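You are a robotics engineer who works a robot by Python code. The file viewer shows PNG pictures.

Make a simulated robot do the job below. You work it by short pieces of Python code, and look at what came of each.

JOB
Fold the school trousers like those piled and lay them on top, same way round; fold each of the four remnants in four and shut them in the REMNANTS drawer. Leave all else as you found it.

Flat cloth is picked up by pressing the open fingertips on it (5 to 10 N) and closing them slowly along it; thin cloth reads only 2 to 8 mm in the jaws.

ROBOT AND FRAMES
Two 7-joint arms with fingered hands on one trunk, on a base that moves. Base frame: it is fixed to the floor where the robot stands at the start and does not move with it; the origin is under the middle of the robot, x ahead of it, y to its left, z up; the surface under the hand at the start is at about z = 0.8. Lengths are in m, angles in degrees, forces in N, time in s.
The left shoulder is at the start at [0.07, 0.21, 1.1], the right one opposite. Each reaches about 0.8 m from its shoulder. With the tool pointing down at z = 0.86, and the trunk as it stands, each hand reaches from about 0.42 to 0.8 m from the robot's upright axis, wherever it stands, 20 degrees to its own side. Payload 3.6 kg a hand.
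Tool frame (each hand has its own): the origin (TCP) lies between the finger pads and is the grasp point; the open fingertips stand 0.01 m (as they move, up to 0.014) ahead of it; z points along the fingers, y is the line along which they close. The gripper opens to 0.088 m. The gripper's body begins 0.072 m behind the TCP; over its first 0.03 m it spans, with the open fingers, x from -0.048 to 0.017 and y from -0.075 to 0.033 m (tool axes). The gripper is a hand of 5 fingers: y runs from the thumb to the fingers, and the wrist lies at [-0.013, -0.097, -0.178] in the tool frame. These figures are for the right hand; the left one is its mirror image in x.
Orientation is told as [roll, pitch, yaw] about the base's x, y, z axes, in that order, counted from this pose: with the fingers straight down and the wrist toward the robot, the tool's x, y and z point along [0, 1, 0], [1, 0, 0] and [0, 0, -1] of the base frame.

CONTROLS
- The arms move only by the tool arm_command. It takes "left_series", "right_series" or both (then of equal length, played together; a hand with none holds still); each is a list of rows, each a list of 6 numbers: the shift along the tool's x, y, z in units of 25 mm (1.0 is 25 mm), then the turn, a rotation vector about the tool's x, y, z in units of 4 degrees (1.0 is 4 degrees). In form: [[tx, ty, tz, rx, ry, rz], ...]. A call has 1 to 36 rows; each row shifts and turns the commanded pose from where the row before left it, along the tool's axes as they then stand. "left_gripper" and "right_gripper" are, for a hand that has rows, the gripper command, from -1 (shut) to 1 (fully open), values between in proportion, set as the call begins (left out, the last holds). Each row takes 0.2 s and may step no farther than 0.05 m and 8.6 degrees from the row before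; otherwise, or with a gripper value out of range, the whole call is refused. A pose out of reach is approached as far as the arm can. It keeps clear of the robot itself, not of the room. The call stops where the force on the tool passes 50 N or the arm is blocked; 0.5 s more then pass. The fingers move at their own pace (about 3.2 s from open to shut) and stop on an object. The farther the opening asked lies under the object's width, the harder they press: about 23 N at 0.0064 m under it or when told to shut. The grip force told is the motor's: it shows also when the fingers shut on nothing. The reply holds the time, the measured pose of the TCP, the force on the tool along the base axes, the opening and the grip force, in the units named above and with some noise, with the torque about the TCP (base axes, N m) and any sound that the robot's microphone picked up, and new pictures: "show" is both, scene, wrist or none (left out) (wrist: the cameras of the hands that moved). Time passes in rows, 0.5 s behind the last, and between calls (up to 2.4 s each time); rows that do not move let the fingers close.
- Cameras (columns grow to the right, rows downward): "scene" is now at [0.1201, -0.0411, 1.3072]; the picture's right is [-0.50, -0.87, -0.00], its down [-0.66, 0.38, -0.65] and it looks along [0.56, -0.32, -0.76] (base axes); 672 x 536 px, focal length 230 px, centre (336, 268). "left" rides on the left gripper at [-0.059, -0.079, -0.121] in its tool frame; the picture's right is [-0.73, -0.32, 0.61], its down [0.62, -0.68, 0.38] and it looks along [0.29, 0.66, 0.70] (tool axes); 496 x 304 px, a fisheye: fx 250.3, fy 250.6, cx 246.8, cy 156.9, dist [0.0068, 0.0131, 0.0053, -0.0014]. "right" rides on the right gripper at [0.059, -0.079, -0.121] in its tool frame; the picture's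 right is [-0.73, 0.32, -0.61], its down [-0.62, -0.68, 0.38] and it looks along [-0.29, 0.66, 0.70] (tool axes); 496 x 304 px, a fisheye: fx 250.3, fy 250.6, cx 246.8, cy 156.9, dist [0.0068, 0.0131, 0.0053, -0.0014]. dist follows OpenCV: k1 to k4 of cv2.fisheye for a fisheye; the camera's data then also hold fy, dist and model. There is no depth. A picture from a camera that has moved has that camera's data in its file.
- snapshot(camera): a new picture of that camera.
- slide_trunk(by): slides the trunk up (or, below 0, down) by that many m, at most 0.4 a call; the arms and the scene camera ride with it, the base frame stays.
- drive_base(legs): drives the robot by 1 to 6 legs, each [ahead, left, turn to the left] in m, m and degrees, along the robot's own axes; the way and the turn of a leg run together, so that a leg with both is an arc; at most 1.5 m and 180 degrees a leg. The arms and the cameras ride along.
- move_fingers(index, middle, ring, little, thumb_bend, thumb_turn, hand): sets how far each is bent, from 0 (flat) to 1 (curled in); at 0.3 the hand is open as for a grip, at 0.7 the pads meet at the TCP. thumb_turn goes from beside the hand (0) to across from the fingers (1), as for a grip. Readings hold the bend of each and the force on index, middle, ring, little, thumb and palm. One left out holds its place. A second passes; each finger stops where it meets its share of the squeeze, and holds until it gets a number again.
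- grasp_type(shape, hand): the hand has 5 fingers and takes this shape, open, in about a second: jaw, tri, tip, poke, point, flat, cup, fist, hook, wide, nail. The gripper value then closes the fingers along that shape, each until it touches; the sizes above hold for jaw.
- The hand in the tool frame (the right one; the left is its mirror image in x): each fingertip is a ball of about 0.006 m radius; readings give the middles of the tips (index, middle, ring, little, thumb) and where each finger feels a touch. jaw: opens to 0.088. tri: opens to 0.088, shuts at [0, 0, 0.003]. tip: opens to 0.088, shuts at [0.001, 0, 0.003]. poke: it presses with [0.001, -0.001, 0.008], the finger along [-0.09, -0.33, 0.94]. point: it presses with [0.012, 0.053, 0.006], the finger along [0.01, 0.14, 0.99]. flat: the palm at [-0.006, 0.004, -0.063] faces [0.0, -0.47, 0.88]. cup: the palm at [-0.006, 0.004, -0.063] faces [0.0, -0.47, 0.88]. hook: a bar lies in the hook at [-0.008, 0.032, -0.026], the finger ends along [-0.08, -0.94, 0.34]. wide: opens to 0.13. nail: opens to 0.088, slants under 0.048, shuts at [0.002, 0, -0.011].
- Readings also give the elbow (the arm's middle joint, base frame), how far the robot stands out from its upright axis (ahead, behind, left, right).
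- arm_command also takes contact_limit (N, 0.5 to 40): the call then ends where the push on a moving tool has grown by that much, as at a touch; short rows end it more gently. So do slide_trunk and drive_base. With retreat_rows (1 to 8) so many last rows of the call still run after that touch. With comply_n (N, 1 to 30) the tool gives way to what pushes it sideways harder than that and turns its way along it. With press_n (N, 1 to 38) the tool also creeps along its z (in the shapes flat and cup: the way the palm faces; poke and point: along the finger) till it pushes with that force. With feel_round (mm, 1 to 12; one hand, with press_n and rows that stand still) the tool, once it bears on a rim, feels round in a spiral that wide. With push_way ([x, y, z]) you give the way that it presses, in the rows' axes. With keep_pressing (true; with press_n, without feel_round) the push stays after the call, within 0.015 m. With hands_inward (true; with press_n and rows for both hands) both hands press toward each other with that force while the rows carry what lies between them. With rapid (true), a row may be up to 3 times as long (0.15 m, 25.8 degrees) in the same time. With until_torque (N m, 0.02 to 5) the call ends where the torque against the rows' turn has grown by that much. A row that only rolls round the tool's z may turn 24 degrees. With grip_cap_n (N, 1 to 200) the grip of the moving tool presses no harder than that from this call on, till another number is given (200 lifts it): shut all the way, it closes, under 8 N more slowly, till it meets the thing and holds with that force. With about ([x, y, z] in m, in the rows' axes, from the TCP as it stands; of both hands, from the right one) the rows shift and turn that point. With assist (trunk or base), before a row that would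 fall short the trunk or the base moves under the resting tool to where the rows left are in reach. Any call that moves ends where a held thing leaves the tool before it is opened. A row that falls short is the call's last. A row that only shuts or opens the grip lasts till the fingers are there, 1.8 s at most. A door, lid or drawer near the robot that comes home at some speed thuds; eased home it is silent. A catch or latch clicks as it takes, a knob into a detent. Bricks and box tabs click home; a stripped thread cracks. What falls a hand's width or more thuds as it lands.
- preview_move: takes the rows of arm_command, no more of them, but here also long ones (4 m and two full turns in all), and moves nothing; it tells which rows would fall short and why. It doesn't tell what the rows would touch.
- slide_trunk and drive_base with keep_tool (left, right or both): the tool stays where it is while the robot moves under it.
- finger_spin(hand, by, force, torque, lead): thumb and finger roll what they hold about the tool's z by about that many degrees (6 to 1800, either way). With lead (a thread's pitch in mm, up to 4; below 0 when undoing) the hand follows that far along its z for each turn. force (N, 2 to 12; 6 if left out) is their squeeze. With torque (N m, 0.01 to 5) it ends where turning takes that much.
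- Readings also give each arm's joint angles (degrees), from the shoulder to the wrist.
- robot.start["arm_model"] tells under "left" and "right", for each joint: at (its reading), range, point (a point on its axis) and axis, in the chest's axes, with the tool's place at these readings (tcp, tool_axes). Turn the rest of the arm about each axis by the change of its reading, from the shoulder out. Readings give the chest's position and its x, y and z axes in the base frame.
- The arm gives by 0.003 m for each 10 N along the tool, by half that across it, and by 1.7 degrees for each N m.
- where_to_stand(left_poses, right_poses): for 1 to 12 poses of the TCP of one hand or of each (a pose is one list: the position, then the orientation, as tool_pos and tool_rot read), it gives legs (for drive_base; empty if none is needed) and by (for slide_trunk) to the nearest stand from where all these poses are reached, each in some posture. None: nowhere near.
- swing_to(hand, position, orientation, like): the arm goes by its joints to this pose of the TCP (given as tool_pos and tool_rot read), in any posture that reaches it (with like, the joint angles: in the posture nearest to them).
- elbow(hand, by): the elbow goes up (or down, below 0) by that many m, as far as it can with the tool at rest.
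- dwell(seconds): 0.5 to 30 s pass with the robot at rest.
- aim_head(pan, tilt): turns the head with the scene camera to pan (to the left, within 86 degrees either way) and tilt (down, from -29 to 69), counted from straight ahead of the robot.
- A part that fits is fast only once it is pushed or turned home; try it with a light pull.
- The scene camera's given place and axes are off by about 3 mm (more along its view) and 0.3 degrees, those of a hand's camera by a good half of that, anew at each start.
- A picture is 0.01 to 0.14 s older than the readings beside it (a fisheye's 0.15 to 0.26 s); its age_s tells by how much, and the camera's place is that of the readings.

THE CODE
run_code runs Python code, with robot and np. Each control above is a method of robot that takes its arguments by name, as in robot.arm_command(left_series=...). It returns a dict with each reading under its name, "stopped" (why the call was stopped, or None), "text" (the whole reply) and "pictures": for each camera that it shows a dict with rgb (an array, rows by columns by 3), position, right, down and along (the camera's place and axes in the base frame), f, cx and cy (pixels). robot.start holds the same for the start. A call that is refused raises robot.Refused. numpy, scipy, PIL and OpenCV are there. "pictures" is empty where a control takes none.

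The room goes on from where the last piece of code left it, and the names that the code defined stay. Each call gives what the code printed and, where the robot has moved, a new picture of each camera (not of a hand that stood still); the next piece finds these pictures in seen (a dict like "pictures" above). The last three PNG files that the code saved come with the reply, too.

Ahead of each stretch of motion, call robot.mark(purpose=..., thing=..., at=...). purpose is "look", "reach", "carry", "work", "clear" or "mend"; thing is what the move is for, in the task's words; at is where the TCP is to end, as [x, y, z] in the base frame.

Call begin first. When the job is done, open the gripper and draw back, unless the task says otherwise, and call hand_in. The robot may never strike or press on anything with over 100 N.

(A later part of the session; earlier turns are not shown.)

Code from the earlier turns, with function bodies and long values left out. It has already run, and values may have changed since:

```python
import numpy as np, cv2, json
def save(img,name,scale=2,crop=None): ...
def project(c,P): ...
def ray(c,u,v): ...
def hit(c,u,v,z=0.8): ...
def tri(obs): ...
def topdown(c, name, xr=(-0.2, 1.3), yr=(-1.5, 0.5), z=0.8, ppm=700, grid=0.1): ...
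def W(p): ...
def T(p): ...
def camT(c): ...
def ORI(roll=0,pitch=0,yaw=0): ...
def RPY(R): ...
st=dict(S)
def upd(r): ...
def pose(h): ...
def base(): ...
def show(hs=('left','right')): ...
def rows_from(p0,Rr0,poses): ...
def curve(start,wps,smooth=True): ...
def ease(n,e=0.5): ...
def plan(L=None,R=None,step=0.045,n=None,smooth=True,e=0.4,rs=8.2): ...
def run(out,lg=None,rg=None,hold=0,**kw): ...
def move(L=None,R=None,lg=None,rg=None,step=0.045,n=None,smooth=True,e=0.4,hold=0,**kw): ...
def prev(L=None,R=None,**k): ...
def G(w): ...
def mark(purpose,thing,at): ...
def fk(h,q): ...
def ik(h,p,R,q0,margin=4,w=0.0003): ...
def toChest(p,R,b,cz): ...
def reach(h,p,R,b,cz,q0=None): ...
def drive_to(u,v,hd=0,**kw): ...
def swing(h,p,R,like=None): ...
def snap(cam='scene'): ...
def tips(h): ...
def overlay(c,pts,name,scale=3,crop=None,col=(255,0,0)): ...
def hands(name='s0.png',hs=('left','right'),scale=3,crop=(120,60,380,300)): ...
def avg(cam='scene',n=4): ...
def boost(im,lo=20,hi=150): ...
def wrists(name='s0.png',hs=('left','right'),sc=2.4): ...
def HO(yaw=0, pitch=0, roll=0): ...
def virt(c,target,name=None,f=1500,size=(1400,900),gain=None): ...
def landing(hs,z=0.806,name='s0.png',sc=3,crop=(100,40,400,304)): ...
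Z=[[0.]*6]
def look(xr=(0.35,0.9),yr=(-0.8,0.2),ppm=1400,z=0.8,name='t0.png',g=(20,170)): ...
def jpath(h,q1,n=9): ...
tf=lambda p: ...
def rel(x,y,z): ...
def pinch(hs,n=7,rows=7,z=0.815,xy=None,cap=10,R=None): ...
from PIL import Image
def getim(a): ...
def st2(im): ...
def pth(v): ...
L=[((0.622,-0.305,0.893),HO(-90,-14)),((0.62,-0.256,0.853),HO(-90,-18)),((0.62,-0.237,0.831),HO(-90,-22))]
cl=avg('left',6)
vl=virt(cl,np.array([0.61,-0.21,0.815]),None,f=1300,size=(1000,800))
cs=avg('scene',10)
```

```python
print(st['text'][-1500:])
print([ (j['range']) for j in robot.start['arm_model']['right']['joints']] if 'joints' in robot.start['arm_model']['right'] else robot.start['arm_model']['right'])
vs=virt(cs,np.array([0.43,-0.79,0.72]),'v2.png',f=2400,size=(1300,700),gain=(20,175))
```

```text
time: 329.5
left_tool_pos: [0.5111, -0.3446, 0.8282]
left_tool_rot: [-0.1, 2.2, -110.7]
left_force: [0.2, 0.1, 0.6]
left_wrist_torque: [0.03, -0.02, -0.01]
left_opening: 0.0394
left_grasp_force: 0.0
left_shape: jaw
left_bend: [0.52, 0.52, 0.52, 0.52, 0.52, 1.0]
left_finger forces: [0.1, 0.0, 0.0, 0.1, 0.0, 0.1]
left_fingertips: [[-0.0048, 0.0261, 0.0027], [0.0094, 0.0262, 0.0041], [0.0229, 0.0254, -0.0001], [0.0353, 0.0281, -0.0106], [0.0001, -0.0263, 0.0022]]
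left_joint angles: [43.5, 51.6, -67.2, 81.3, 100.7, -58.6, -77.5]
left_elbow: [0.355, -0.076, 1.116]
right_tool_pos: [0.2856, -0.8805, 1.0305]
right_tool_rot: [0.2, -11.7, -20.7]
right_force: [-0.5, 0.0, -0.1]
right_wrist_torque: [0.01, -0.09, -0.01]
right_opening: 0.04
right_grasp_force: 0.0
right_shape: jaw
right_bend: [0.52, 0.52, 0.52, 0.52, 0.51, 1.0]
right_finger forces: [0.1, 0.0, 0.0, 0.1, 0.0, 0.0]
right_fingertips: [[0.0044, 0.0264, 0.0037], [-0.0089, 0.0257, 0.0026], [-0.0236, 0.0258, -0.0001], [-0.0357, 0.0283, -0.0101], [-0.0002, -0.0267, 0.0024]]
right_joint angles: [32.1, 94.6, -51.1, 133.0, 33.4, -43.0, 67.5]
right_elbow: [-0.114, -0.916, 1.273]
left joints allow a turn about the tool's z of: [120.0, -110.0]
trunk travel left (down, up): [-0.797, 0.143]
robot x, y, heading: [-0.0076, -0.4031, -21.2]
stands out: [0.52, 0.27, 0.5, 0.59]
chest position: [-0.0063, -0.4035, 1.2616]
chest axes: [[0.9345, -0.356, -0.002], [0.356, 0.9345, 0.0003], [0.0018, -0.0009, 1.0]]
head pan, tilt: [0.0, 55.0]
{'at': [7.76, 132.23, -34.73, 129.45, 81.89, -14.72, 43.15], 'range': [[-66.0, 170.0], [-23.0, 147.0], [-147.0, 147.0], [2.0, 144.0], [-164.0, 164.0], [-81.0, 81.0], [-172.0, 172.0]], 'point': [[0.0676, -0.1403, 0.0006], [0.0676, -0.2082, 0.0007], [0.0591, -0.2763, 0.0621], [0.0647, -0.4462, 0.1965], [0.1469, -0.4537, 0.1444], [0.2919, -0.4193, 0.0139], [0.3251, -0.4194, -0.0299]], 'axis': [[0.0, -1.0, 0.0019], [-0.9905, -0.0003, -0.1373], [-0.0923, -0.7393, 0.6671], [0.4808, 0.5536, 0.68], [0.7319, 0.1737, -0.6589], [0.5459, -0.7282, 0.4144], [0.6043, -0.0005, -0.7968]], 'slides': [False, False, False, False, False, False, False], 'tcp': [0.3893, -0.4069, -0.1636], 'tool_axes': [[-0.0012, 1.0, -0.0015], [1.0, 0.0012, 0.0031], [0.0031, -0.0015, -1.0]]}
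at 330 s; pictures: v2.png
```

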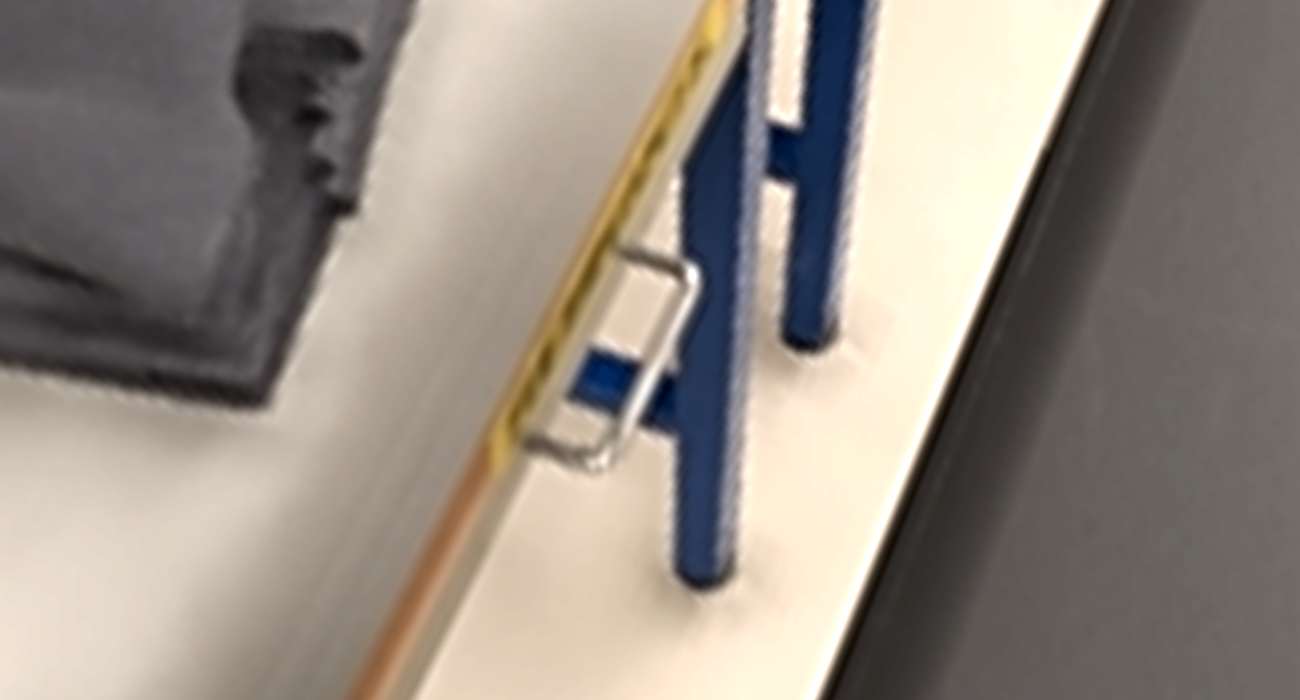

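```python
rng=np.array(robot.start['arm_model']['right']['range'])
def margin(q): return np.min(np.minimum(q-rng[:,0],rng[:,1]-q))
for b in ((0.10,-0.36,-25),(0.10,-0.36,-45),(0.0,-0.40,-25),(0.0,-0.40,-45),(-0.05,-0.42,-10)):
  for cz in (1.16,1.26):
    for pit in (-60,-80):
        out=[];q0=[10,30,-30,70,30,-20,0]
        for u in (0.42,0.27,0.10):
            q,e,el=reach('right',(u,-0.79,0.72),HO(0,pit),b,cz,q0); q0=q
            out.append(f"{q.astype(int).tolist()} e{e:.3f}")
        print(b,cz,pit,' | '.join(out))
```

```text
(0.1, -0.36, -25) 1.16 -60 [-4, 40, -31, 75, 25, 44, 11] e0.000 | [-25, 54, -32, 82, 37, 62, 4] e0.000 | [-51, 34, 10, 73, 0, 77, 29] e0.005
(0.1, -0.36, -25) 1.16 -80 [6, 27, -31, 45, 18, 77, 16] e0.000 | [-23, 26, -1, 65, 0, 77, 26] e0.014 | [-49, 26, 14, 77, 0, 77, 30] e0.061
(0.1, -0.36, -25) 1.26 -60 [15, 21, -42, 21, 17, 72, 19] e0.000 | [-8, 32, -32, 41, 16, 77, 17] e0.000 | [-36, 32, -3, 53, 0, 77, 23] e0.035
(0.1, -0.36, -25) 1.26 -80 [9, 16, -18, 26, 0, 77, 19] e0.049 | [-15, 23, -8, 47, 0, 77, 22] e0.056 | [-38, 26, 4, 58, 0, 77, 24] e0.093
(0.1, -0.36, -45) 1.16 -60 [20, 27, -54, 60, 14, 42, 21] e0.000 | [3, 46, -49, 77, 19, 51, 17] e0.000 | [-14, 60, -47, 74, 25, 73, 14] e0.000
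(0.1, -0.36, -45) 1.16 -80 [23, 9, -38, 26, 0, 77, 24] e0.008 | [1, 27, -30, 54, 0, 77, 27] e0.006 | [-26, 39, -11, 71, 0, 77, 31] e0.040
(0.1, -0.36, -45) 1.26 -60 [29, 6, -61, 11, 15, 66, 22] e0.020 | [15, 24, -57, 29, 14, 76, 21] e0.000 | [-11, 38, -31, 47, 0, 77, 25] e0.020
(0.1, -0.36, -45) 1.26 -80 [26, 5, -52, 11, 14, 77, 18] e0.065 | [6, 21, -34, 36, 0, 77, 22] e0.052 | [-16, 34, -22, 53, 0, 77, 25] e0.077
(0.0, -0.4, -25) 1.16 -60 [9, 28, -36, 66, 23, 37, 8] e0.000 | [-13, 45, -35, 84, 36, 47, -1] e0.000 | [-34, 58, -38, 85, 42, 72, -5] e0.000
(0.0, -0.4, -25) 1.16 -80 [21, 13, -35, 27, 15, 77, 15] e0.000 | [-7, 30, -30, 59, 19, 75, 10] e0.000 | [-38, 25, 2, 75, 0, 77, 23] e0.026
(0.0, -0.4, -25) 1.26 -60 [26, 10, -51, 11, 24, 65, 15] e0.012 | [1, 30, -46, 45, 28, 66, 8] e0.000 | [-25, 27, -11, 51, 0, 77, 19] e0.005
(0.0, -0.4, -25) 1.26 -80 [23, 8, -36, 11, 15, 76, 13] e0.058 | [-2, 17, -16, 37, 0, 77, 17] e0.041 | [-28, 23, -6, 56, 0, 77, 19] e0.064
(0.0, -0.4, -45) 1.16 -60 [29, 10, -56, 43, 13, 41, 18] e0.000 | [9, 33, -51, 75, 16, 40, 14] e0.000 | [-10, 52, -46, 84, 22, 56, 10] e0.000
(0.0, -0.4, -45) 1.16 -80 [34, -4, -54, 11, 16, 73, 17] e0.026 | [15, 20, -51, 45, 15, 75, 15] e0.000 | [-14, 32, -24, 67, 0, 77, 24] e0.011
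(0.0, -0.4, -45) 1.26 -60 [34, -3, -73, 11, 30, 54, 15] e0.042 | [24, 5, -49, 7, 3, 77, 20] e0.002 | [-1, 31, -45, 45, 7, 74, 18] e0.000
(0.0, -0.4, -45) 1.26 -80 [31, -3, -69, 11, 31, 66, 12] e0.085 | [16, 9, -39, 23, 0, 77, 18] e0.047 | [-7, 26, -31, 48, 0, 77, 20] e0.053
(-0.05, -0.42, -10) 1.16 -60 [-2, 30, -21, 70, 28, 36, 2] e0.000 | [-25, 44, -26, 87, 48, 52, -11] e0.000 | [-48, 49, -25, 87, 45, 74, -10] e0.000
(-0.05, -0.42, -10) 1.16 -80 [12, 20, -26, 36, 23, 74, 9] e0.000 | [-16, 29, -20, 63, 27, 76, 4] e0.000 | [-44, 14, 13, 77, 0, 77, 21] e0.027
(-0.05, -0.42, -10) 1.26 -60 [21, 14, -25, 11, 13, 67, 15] e0.006 | [-12, 24, -18, 50, 18, 63, 10] e0.000 | [-33, 19, 3, 53, 0, 77, 18] e0.004
(-0.05, -0.42, -10) 1.26 -80 [18, 11, -8, 13, 1, 77, 13] e0.052 | [-8, 14, -1, 40, 0, 77, 15] e0.039 | [-34, 15, 7, 58, 0, 77, 17] e0.063
at 330 s; pictures: none, as the robot has not moved
```

```python
mark('clear','yellow remnant',(0.60,-0.16,1.0))
L=[((0.60,-0.135,0.87),HO(-88,0)),((0.60,-0.16,1.0),HO(-58,-5))]
r=prev(L,None); print(r['text'][:30])
move(L=L); show(('left',))
cs=avg('scene',8); vs=virt(cs,np.array([0.62,-0.25,0.81]),'v2.png',f=3600,size=(1200,900),gain=(40,165))
mark('look','REMNANTS drawer and the aisle',(0.60,-0.16,1.0))
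r=robot.aim_head(pan=-70,tilt=42); upd(r)
c=avg(); save(c,'s1.png') if 0 else Image.fromarray(boost(c['rgb'],10,190)).resize((1344,1072),Image.LANCZOS).save('s1.png')
```

```text
6 rows: every row is in reach
left fingertips at the last pose, as now bent (base frame): [[0.504, -0.389, 0.999], [0.519, -0.387, 0.998], [0.531, -0.384, 1.002], [0.543, -0.383, 1.012], [0.499, -0.336, 0.996]]
every row is in reach
left fin
t 331.5 stopped None base [ 0.136 -0.379 -0.251] chest z 1.2611
  left [ 0.6004 -0.1593  1.0004] [ -0.3  -5.1 -58.1] F [-0.1  0.5 -0.1] open 0.0394 grip 0.1 ff [0.0, 0.1, 0.0, 0.0, 0.0, 0.0] q [50.6, 70.4, -61.0, 114.1, 91.1, -47.5, -23.7]
at 333 s; pictures: scene, left, v2.png, s1.png
```

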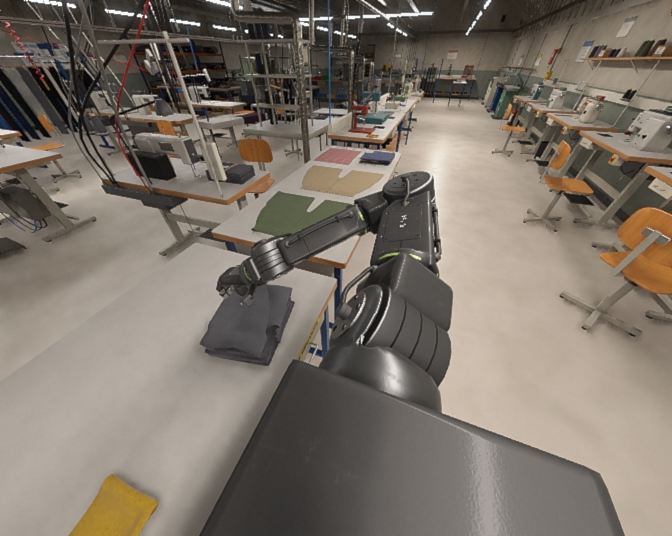

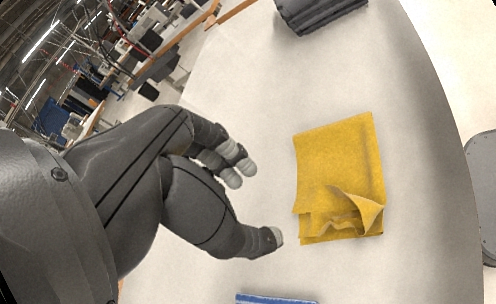

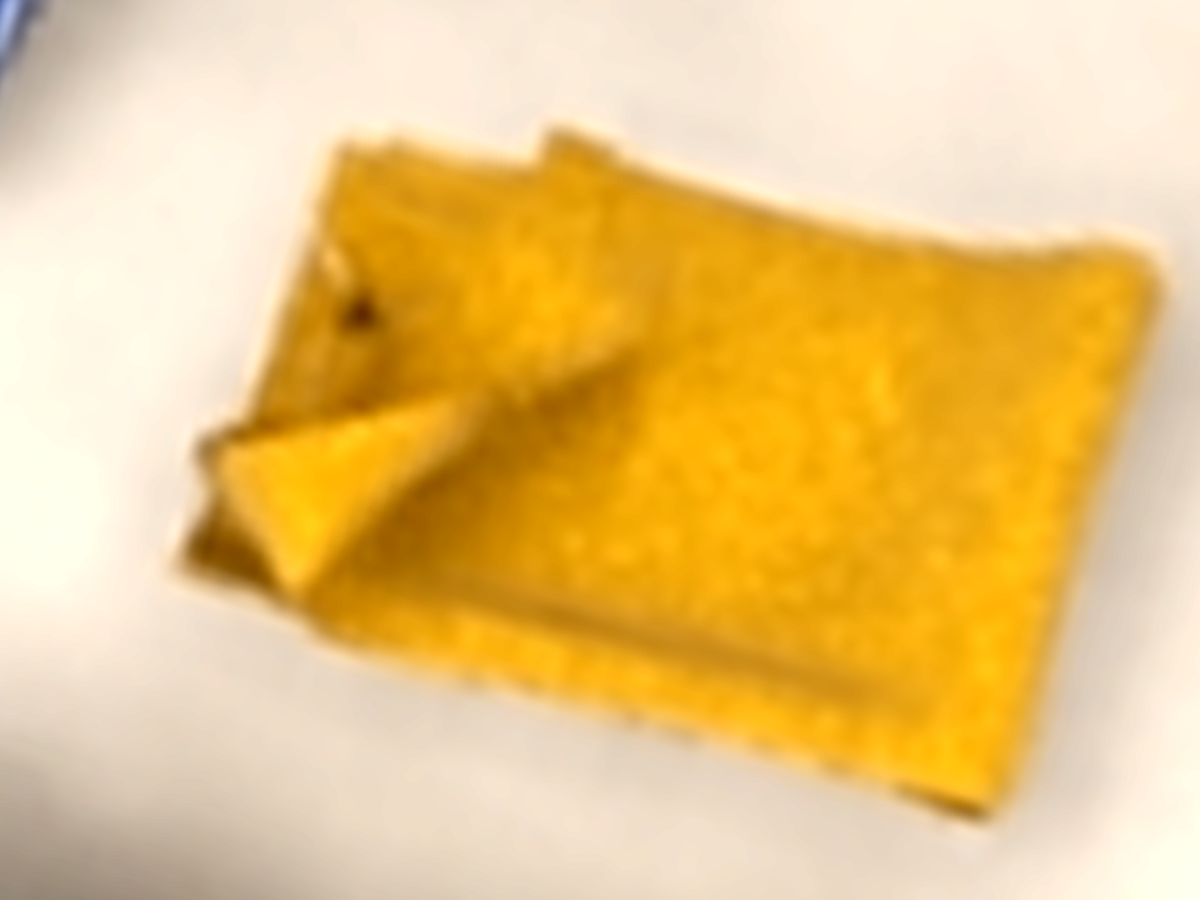

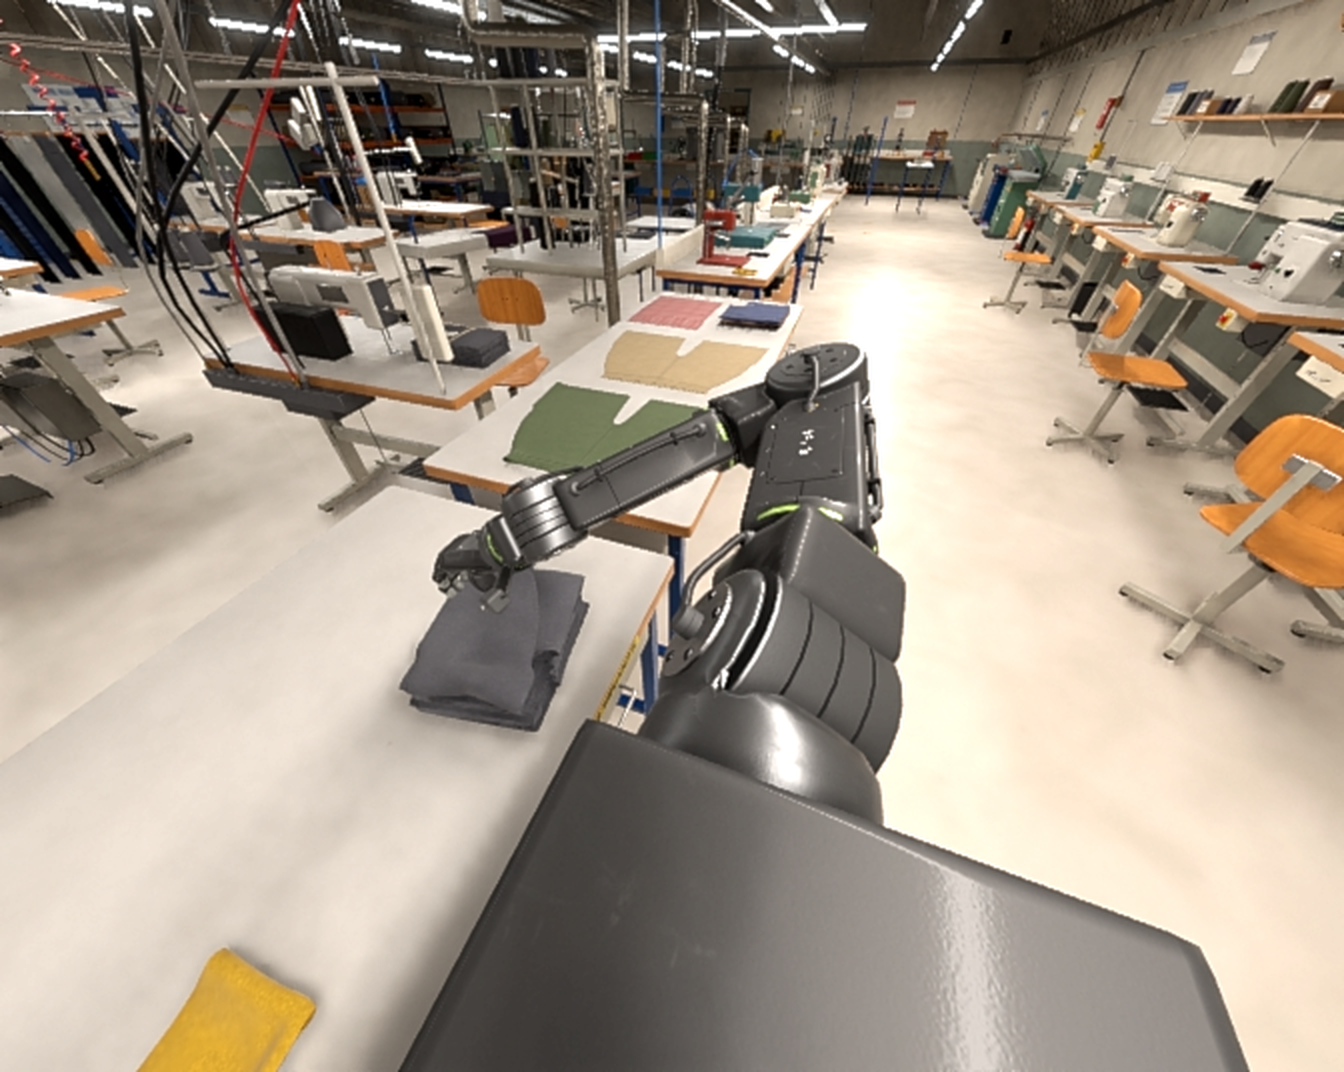

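```python
c_prev=cs
mark('reach','REMNANTS drawer handle',(0.30,-0.79,0.80))
upd(robot.aim_head(pan=-5,tilt=55))
drive_to(0.0,-0.40,-35)
upd(robot.slide_trunk(by=-0.10)); show(('left','right'))
cd=avg('scene',8)
vd=virt(cd,np.array([0.43,-0.79,0.72]),'v2.png',f=2400,size=(1300,800),gain=(20,175))
```

```text
t 339.1 stopped None base [ 2.0000e-03 -4.0200e-01 -3.4351e+01] chest z 1.1631
  left [ 0.5057 -0.4842  0.901 ] [ -0.3  -5.1 -92.8] F [0.1 0.3 0.3] open 0.0394 grip 0.0 ff [0.0, 0.0, 0.0, 0.0, 0.0, 0.1] q [49.6, 70.2, -60.1, 114.1, 90.7, -47.7, -23.7]
  right [ 0.1703 -0.9347  0.9309] [  0.  -12.  -34.5] F [-0.9  0.4  0. ] open 0.04 grip 0.0 ff [0.1, 0.0, 0.0, 0.0, 0.1, 0.0] q [35.0, 94.2, -54.2, 133.0, 32.5, -43.3, 67.6]
at 339 s; pictures: scene, right, left, v2.png
```

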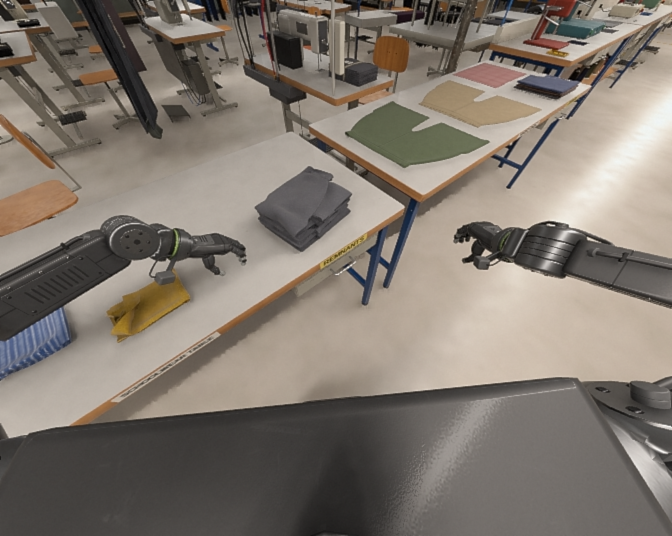

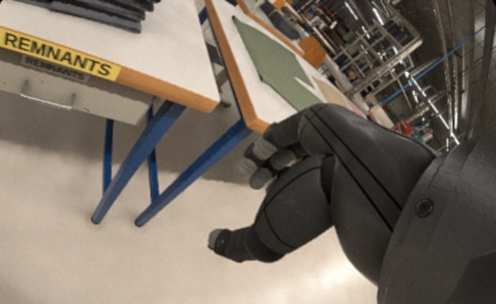

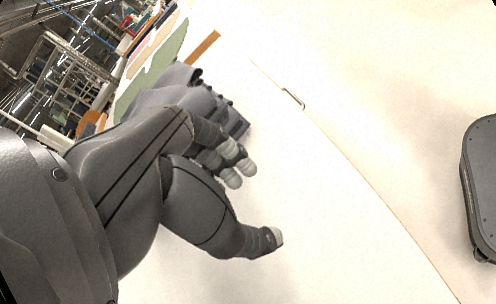

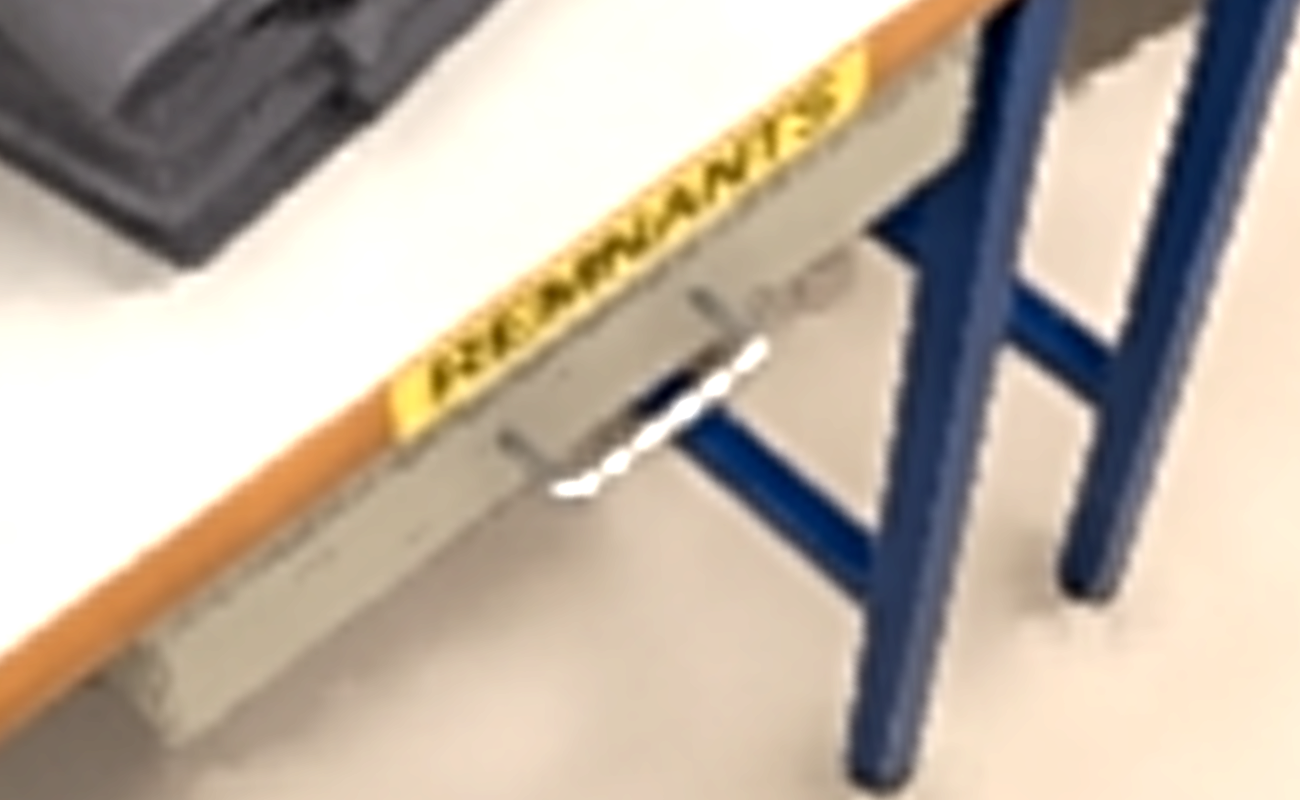

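```python
cr=avg('right',8); cl=avg('left',8)
vr=virt(cr,np.array([0.43,-0.80,0.71]),'v.png',f=1300,size=(1300,700),gain=(10,160))
vl=virt(cl,np.array([0.43,-0.80,0.71]),'v1.png',f=2000,size=(900,700),gain=(60,255))
```

```text
at 339 s; pictures: v.png, v1.png
```

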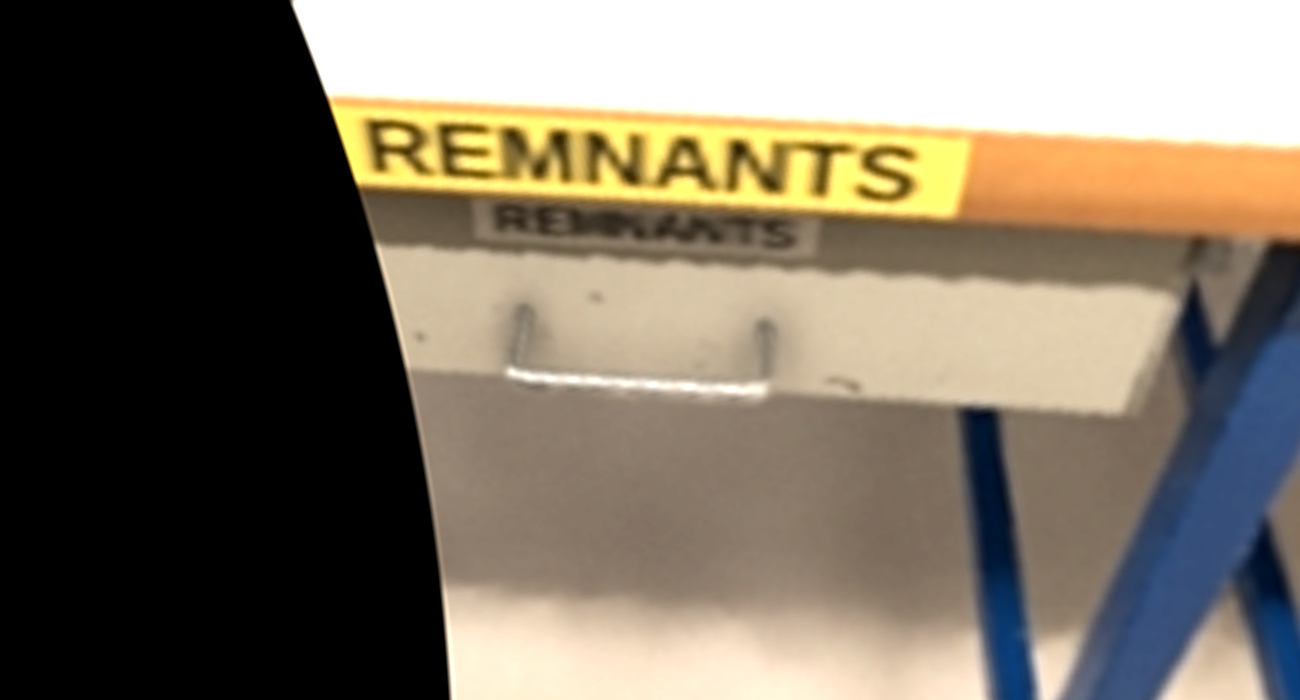

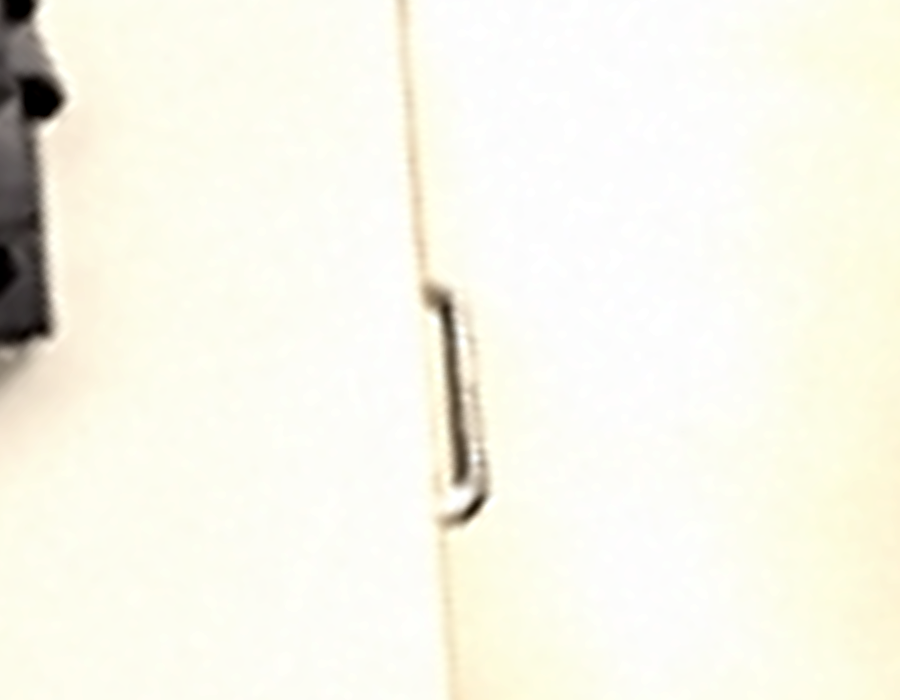

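```python
print('barL',tri([(vd,566,492),(vr,516,378),(vl,472,500)]))
print('barR',tri([(vd,762,348),(vr,765,392),(vl,455,298)]))
print('rootL',tri([(vd,507,437),(vr,525,313)]))
print('rootR',tri([(vd,698,294),(vr,766,328)]))
print('front BR',tri([(vd,965,150),(vr,1122,414)]))
print('label BR',tri([(vd,866,88),(vr,955,219)]))
print('label TR',tri([(vd,868,42),(vr,972,140)]))
o,d=vd['position'],ray(vd,175,745)
print(o,d)
```

```text
barL (array([ 0.42808365, -0.75354616,  0.69887217]), [array([ 7.6, 10.4]), array([  2.2, -10.5]), array([-3.8,  2.8])])
barR (array([ 0.42749349, -0.84146195,  0.69793946]), [array([ 1.7, 10. ]), array([ 2.9, -5.2]), array([-3.9, -3.3])])
rootL (array([ 0.45980985, -0.75272254,  0.69854422]), [array([1.1, 9.5]), array([ 4.7, -7.4])])
rootR (array([ 0.46023563, -0.84172703,  0.69789815]), [array([0.2, 8.9]), array([ 4.9, -7. ])])
front BR (array([ 0.45366875, -0.97625297,  0.67249108]), [array([-1.2, 11.7]), array([ 8.1, -9.1])])
label BR (array([ 0.44171443, -0.89836615,  0.77208144]), [array([-2.3, 17. ]), array([ 12.1, -14. ])])
label TR (array([ 0.44182021, -0.89687167,  0.79927409]), [array([-1.6,  7.8]), array([ 6. , -6.4])])
[ 0.09694775 -0.4759612   1.3632    ] [ 0.45890864 -0.16847627 -0.87236381]
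at 339 s; pictures: none, as the robot has not moved
```

```python
Rh=HO(0,-50); zt=np.array([np.sin(np.radians(50)),0,-np.cos(np.radians(50))])
pg=np.array([0.432,-0.786,0.695])
mark('reach','REMNANTS drawer handle',pg)
Rr=[((0.25,-0.86,0.84),HO(-16,-32)),(tuple(pg-0.10*zt),HO(0,-50)),(tuple(pg-0.04*zt),Rh)]
r=prev(None,Rr); print(r['text'][:30])
if 'every row' in r['text']:
    move(R=Rr,rg=G(0.03)); show(('right',))
    cr2=avg('right',6)
    pts=[(0.428,-0.7535,0.6985),(0.428,-0.8415,0.698),(0.46,-0.7527,0.6985),(0.46,-0.8417,0.698)]
    c2=dict(cr2); c2['rgb']=boost(cr2['rgb'],10,170); overlay(c2,pts,'s0.png',scale=3)
    cd2=avg('scene',6); virt(cd2,np.array([0.40,-0.79,0.72]),'v2.png',f=1800,size=(1300,800),gain=(20,175))
```

```text
11 rows: every row is in reach
right fingertips at the last pose, as now bent (base frame): [[0.115, -0.88, 0.739], [0.11, -0.893, 0.739], [0.103, -0.905, 0.741], [0.093, -0.915, 0.748], [0.081, -0.872, 0.699]]
every row is in reach
right fi
t 341.8 stopped None base [ 2.0000e-03 -4.0200e-01 -3.4351e+01] chest z 1.161
  right [ 0.4018 -0.7858  0.7204] [  0.2 -50.1  -0.1] F [ 0.2  0.4 -0.9] open 0.0304 grip 0.0 ff [0.0, 0.0, 0.0, 0.0, 0.0, 0.1] q [27.4, 34.2, -70.0, 73.4, -118.8, -28.7, 165.6]
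at 342 s; pictures: scene, right, s0.png, v2.png
```

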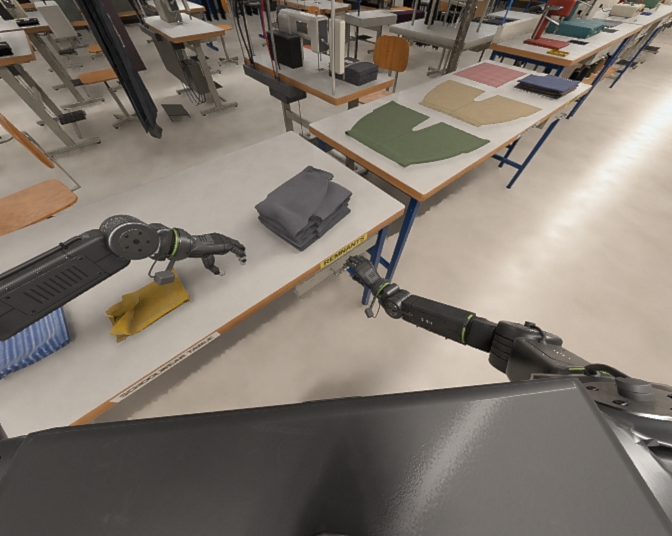

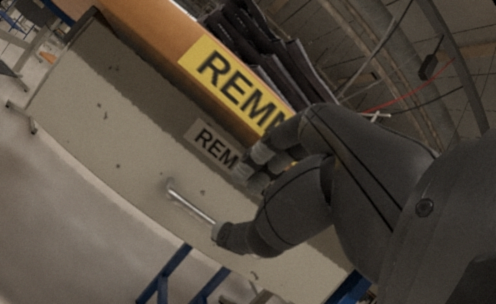

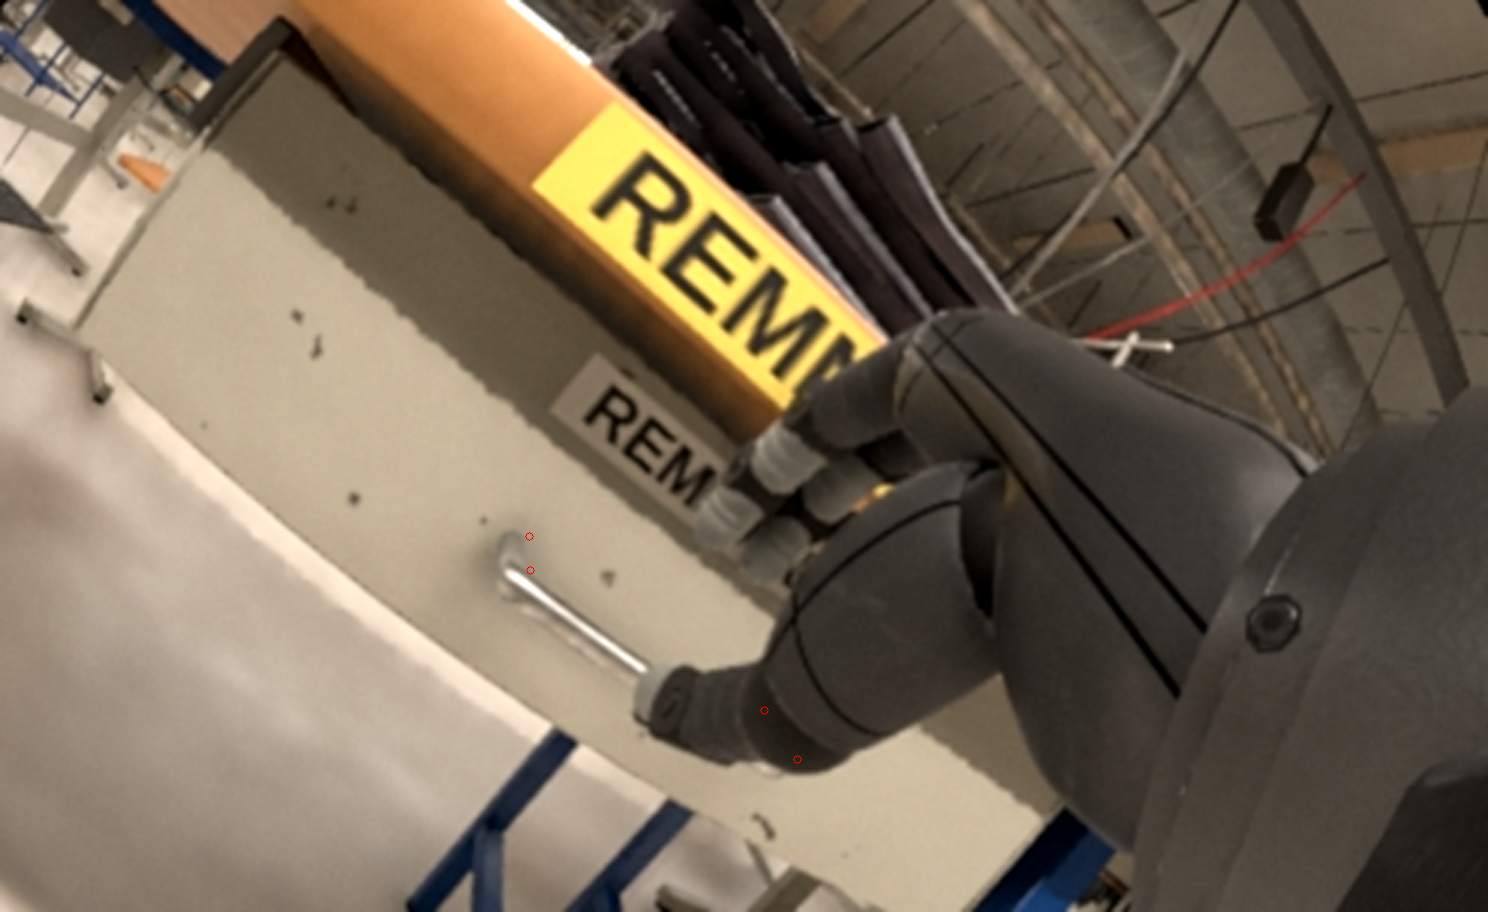

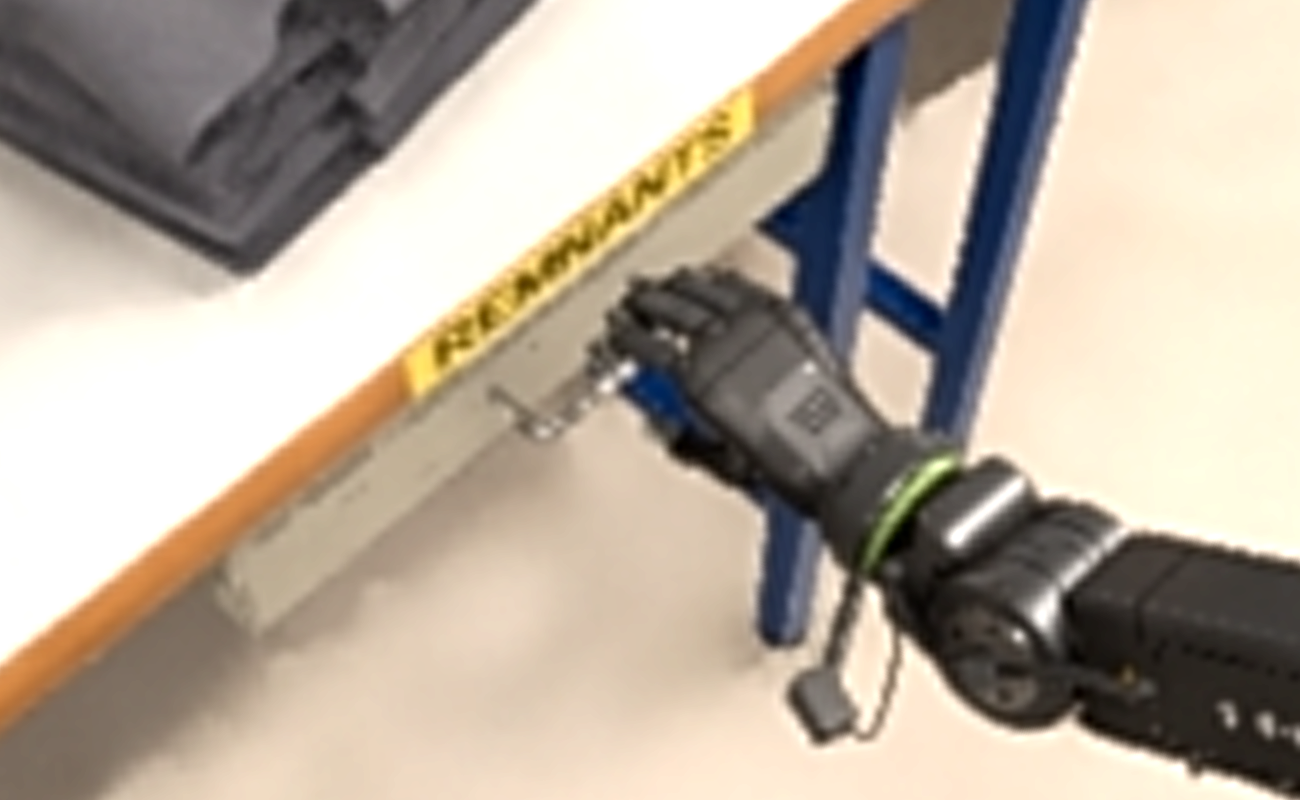

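```python
print(tri([(cr2,508/3,580/3),(vr,516,378),(vl,472,500),(vd,566,492)]))
print(tri([(cr2,510/3,550/3),(vr,525,313),(vd,507,437)]))
pg=np.array([0.432,-0.784,0.691])
for d in (0.2,0.28,0.34):
    r=prev(None,[(tuple(pg),Rh),((pg[0]-d,pg[1],pg[2]),Rh)],smooth=False); print(d,r['text'][:300].split('\n')[0])
q0=np.array(st['right_joint angles'])
for u in (0.43,0.3,0.2,0.1):
    q,e,el=reach('right',(u,-0.784,0.691),Rh,base(),1.161,q0); q0=q; print(q,e,el)
```

```text
(array([ 0.42875531, -0.75333676,  0.69630472]), [array([ 5.1, -1.6]), array([ 2.4, -7. ]), array([-6.6, 11.5]), array([ 5.9, 13.7])])
(array([ 0.46322573, -0.75265993,  0.69310206]), [array([ 2.3, -0.7]), array([ 6.8, -3.2]), array([-4.9, 12.7])])
7 rows: every row is in reach
right fingertips at the last pose, as now bent (base frame): [[-0.045, -0.816, 0.705], [-0.05, -0.829, 0.705], [-0.057, -0.842, 0.708], [-0.068, -0.851, 0.716], [-0.074, -0.811, 0.673]]
0.2 every row is in reach
9 rows: every row is in reach
right fingertips at the last pose, as now bent (base frame): [[-0.12, -0.787, 0.705], [-0.125, -0.801, 0.705], [-0.132, -0.813, 0.708], [-0.142, -0.823, 0.716], [-0.148, -0.782, 0.673]]
0.28 every row is in reach
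11 rows: every row is in reach
right fingertips at the last pose, as now bent (base frame): [[-0.176, -0.766, 0.705], [-0.181, -0.779, 0.706], [-0.188, -0.792, 0.708], [-0.198, -0.801, 0.716], [-0.205, -0.761, 0.673]]
0.34 every row is in reach
[  41.   27.  -96.   58. -102.  -43.  168.] 0.0 [ 0.26 -0.32  0.94]
[  34.   46.  -98.   80. -102.  -50.  160.] 0.0 [ 0.19 -0.41  0.96]
[  28.   56. -102.   87. -107.  -60.  160.] 0.0 [ 0.15 -0.45  0.99]
[  21.   64. -106.   88. -112.  -71.  162.] 0.0 [ 0.12 -0.47  1.01]
at 342 s; pictures: scene
```

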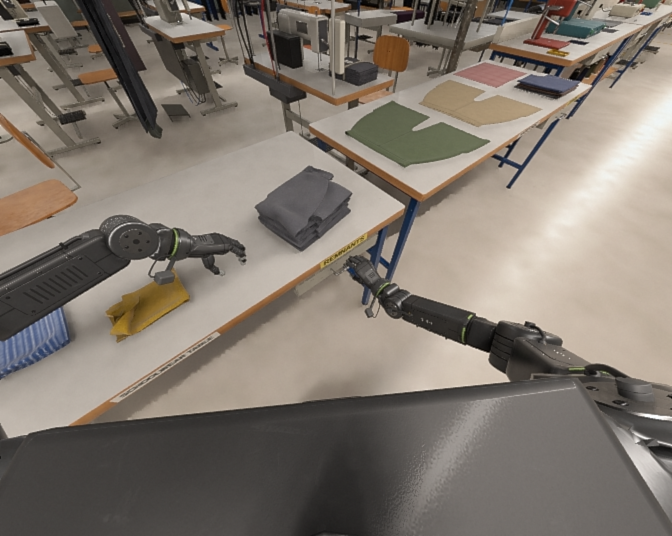

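```python
pg=np.array([0.433,-0.785,0.6915])
move(R=[(tuple(pg),Rh)],step=0.012,contact_limit=6); show(('right',))
upd(robot.arm_command(right_series=Z*5,right_gripper=-1,grip_cap_n=20)); show(('right',)); print(st['right_fingertips'])
wrists('w.png',('right',))
```

```text
t 344.1 stopped None base [ 2.0000e-03 -4.0200e-01 -3.4351e+01] chest z 1.1606
  right [ 0.4339 -0.7847  0.6916] [  0.2 -50.   -0.2] F [ 0.3  0.1 -1.1] open 0.0304 grip 0.0 ff [0.0, 0.0, 0.1, 0.1, 0.0, 0.0] q [33.6, 25.6, -78.0, 57.4, -120.3, -34.7, 172.8]
t 346.6 stopped None base [ 2.0000e-03 -4.0200e-01 -3.4351e+01] chest z 1.1607
  right [ 0.4346 -0.7841  0.6905] [ -0.6 -50.    0.7] F [ 2.2  1.5 -0.1] open 0.0 grip 19.4 ff [8.1, 2.7, 3.5, 7.0, 19.7, 0.0] q [33.7, 25.4, -78.3, 57.0, -120.6, -34.8, 172.7]
[[0.0028, 0.001, 0.0025], [-0.0091, -0.0003, 0.0018], [-0.0228, 0.0039, 0.0007], [-0.0368, 0.0054, -0.0099], [-0.0003, -0.0069, 0.0026]]
at 347 s; pictures: scene, right, w.png
```

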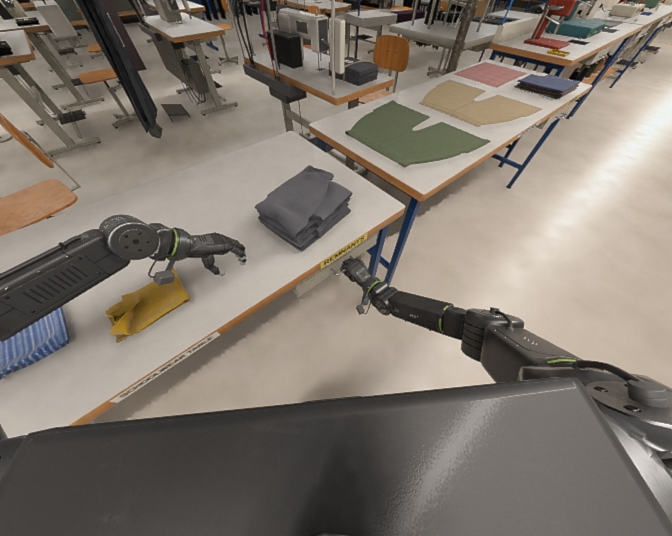

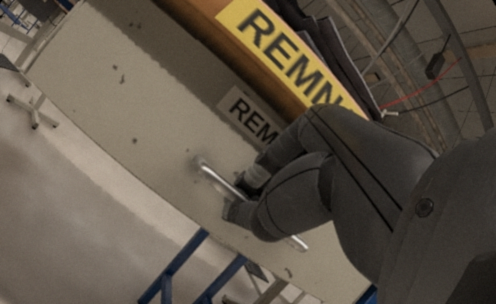

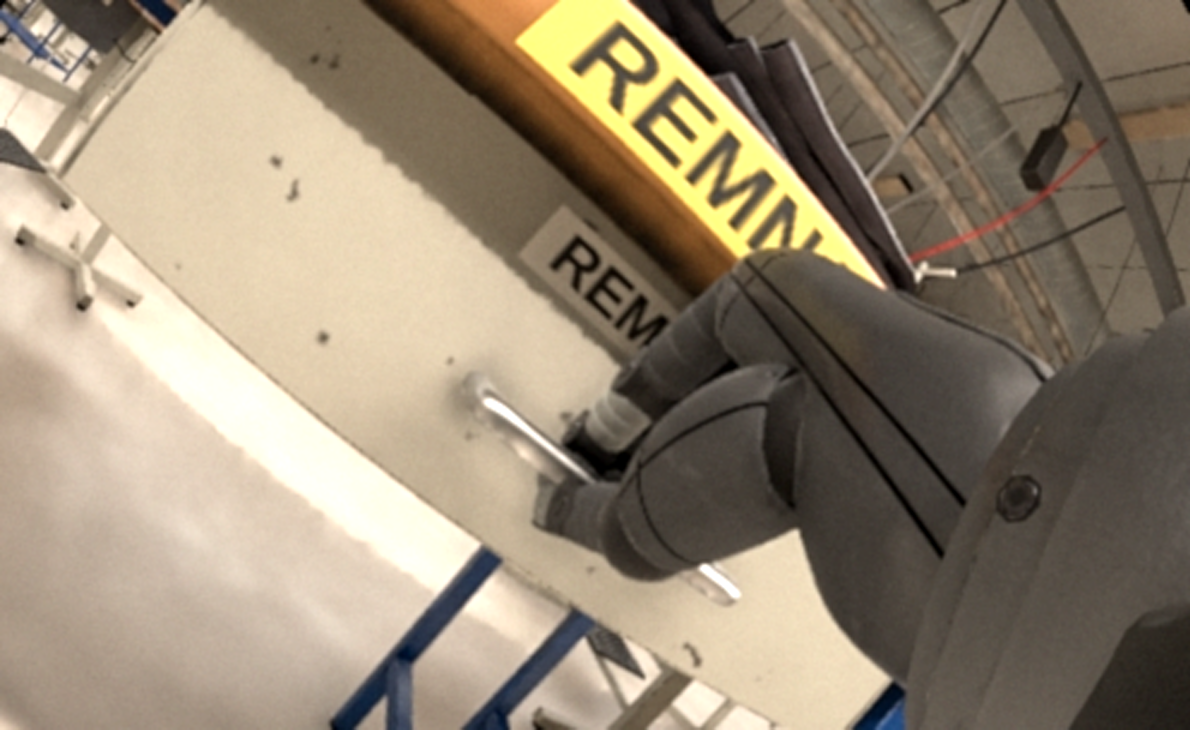

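```python
mark('work','REMNANTS drawer: pull open',(0.13,-0.785,0.691))
p0,R0=pose('right')
move(R=[((p0[0]-0.17,p0[1],p0[2]),None)],step=0.016,comply_n=8); show(('right',)); print(st['text'][-300:] if st['stopped'] else '')
cd2=avg('scene',6); vd2=virt(cd2,np.array([0.33,-0.79,0.72]),'v2.png',f=1500,size=(1300,900),gain=(10,175))
```

```text
t 349.8 stopped None base [ 2.0000e-03 -4.0200e-01 -3.4351e+01] chest z 1.1606
  right [ 0.3172 -0.7843  0.8159] [ -0.4 -52.7   0. ] F [ 0.7  0.8 -0.5] open 0.0 grip 3.3 ff [0.0, 0.1, 0.1, 0.0, 0.1, 0.1] q [16.7, 55.3, -61.6, 106.6, -99.7, -27.1, 145.2]
at 350 s; pictures: scene, right, v2.png
```

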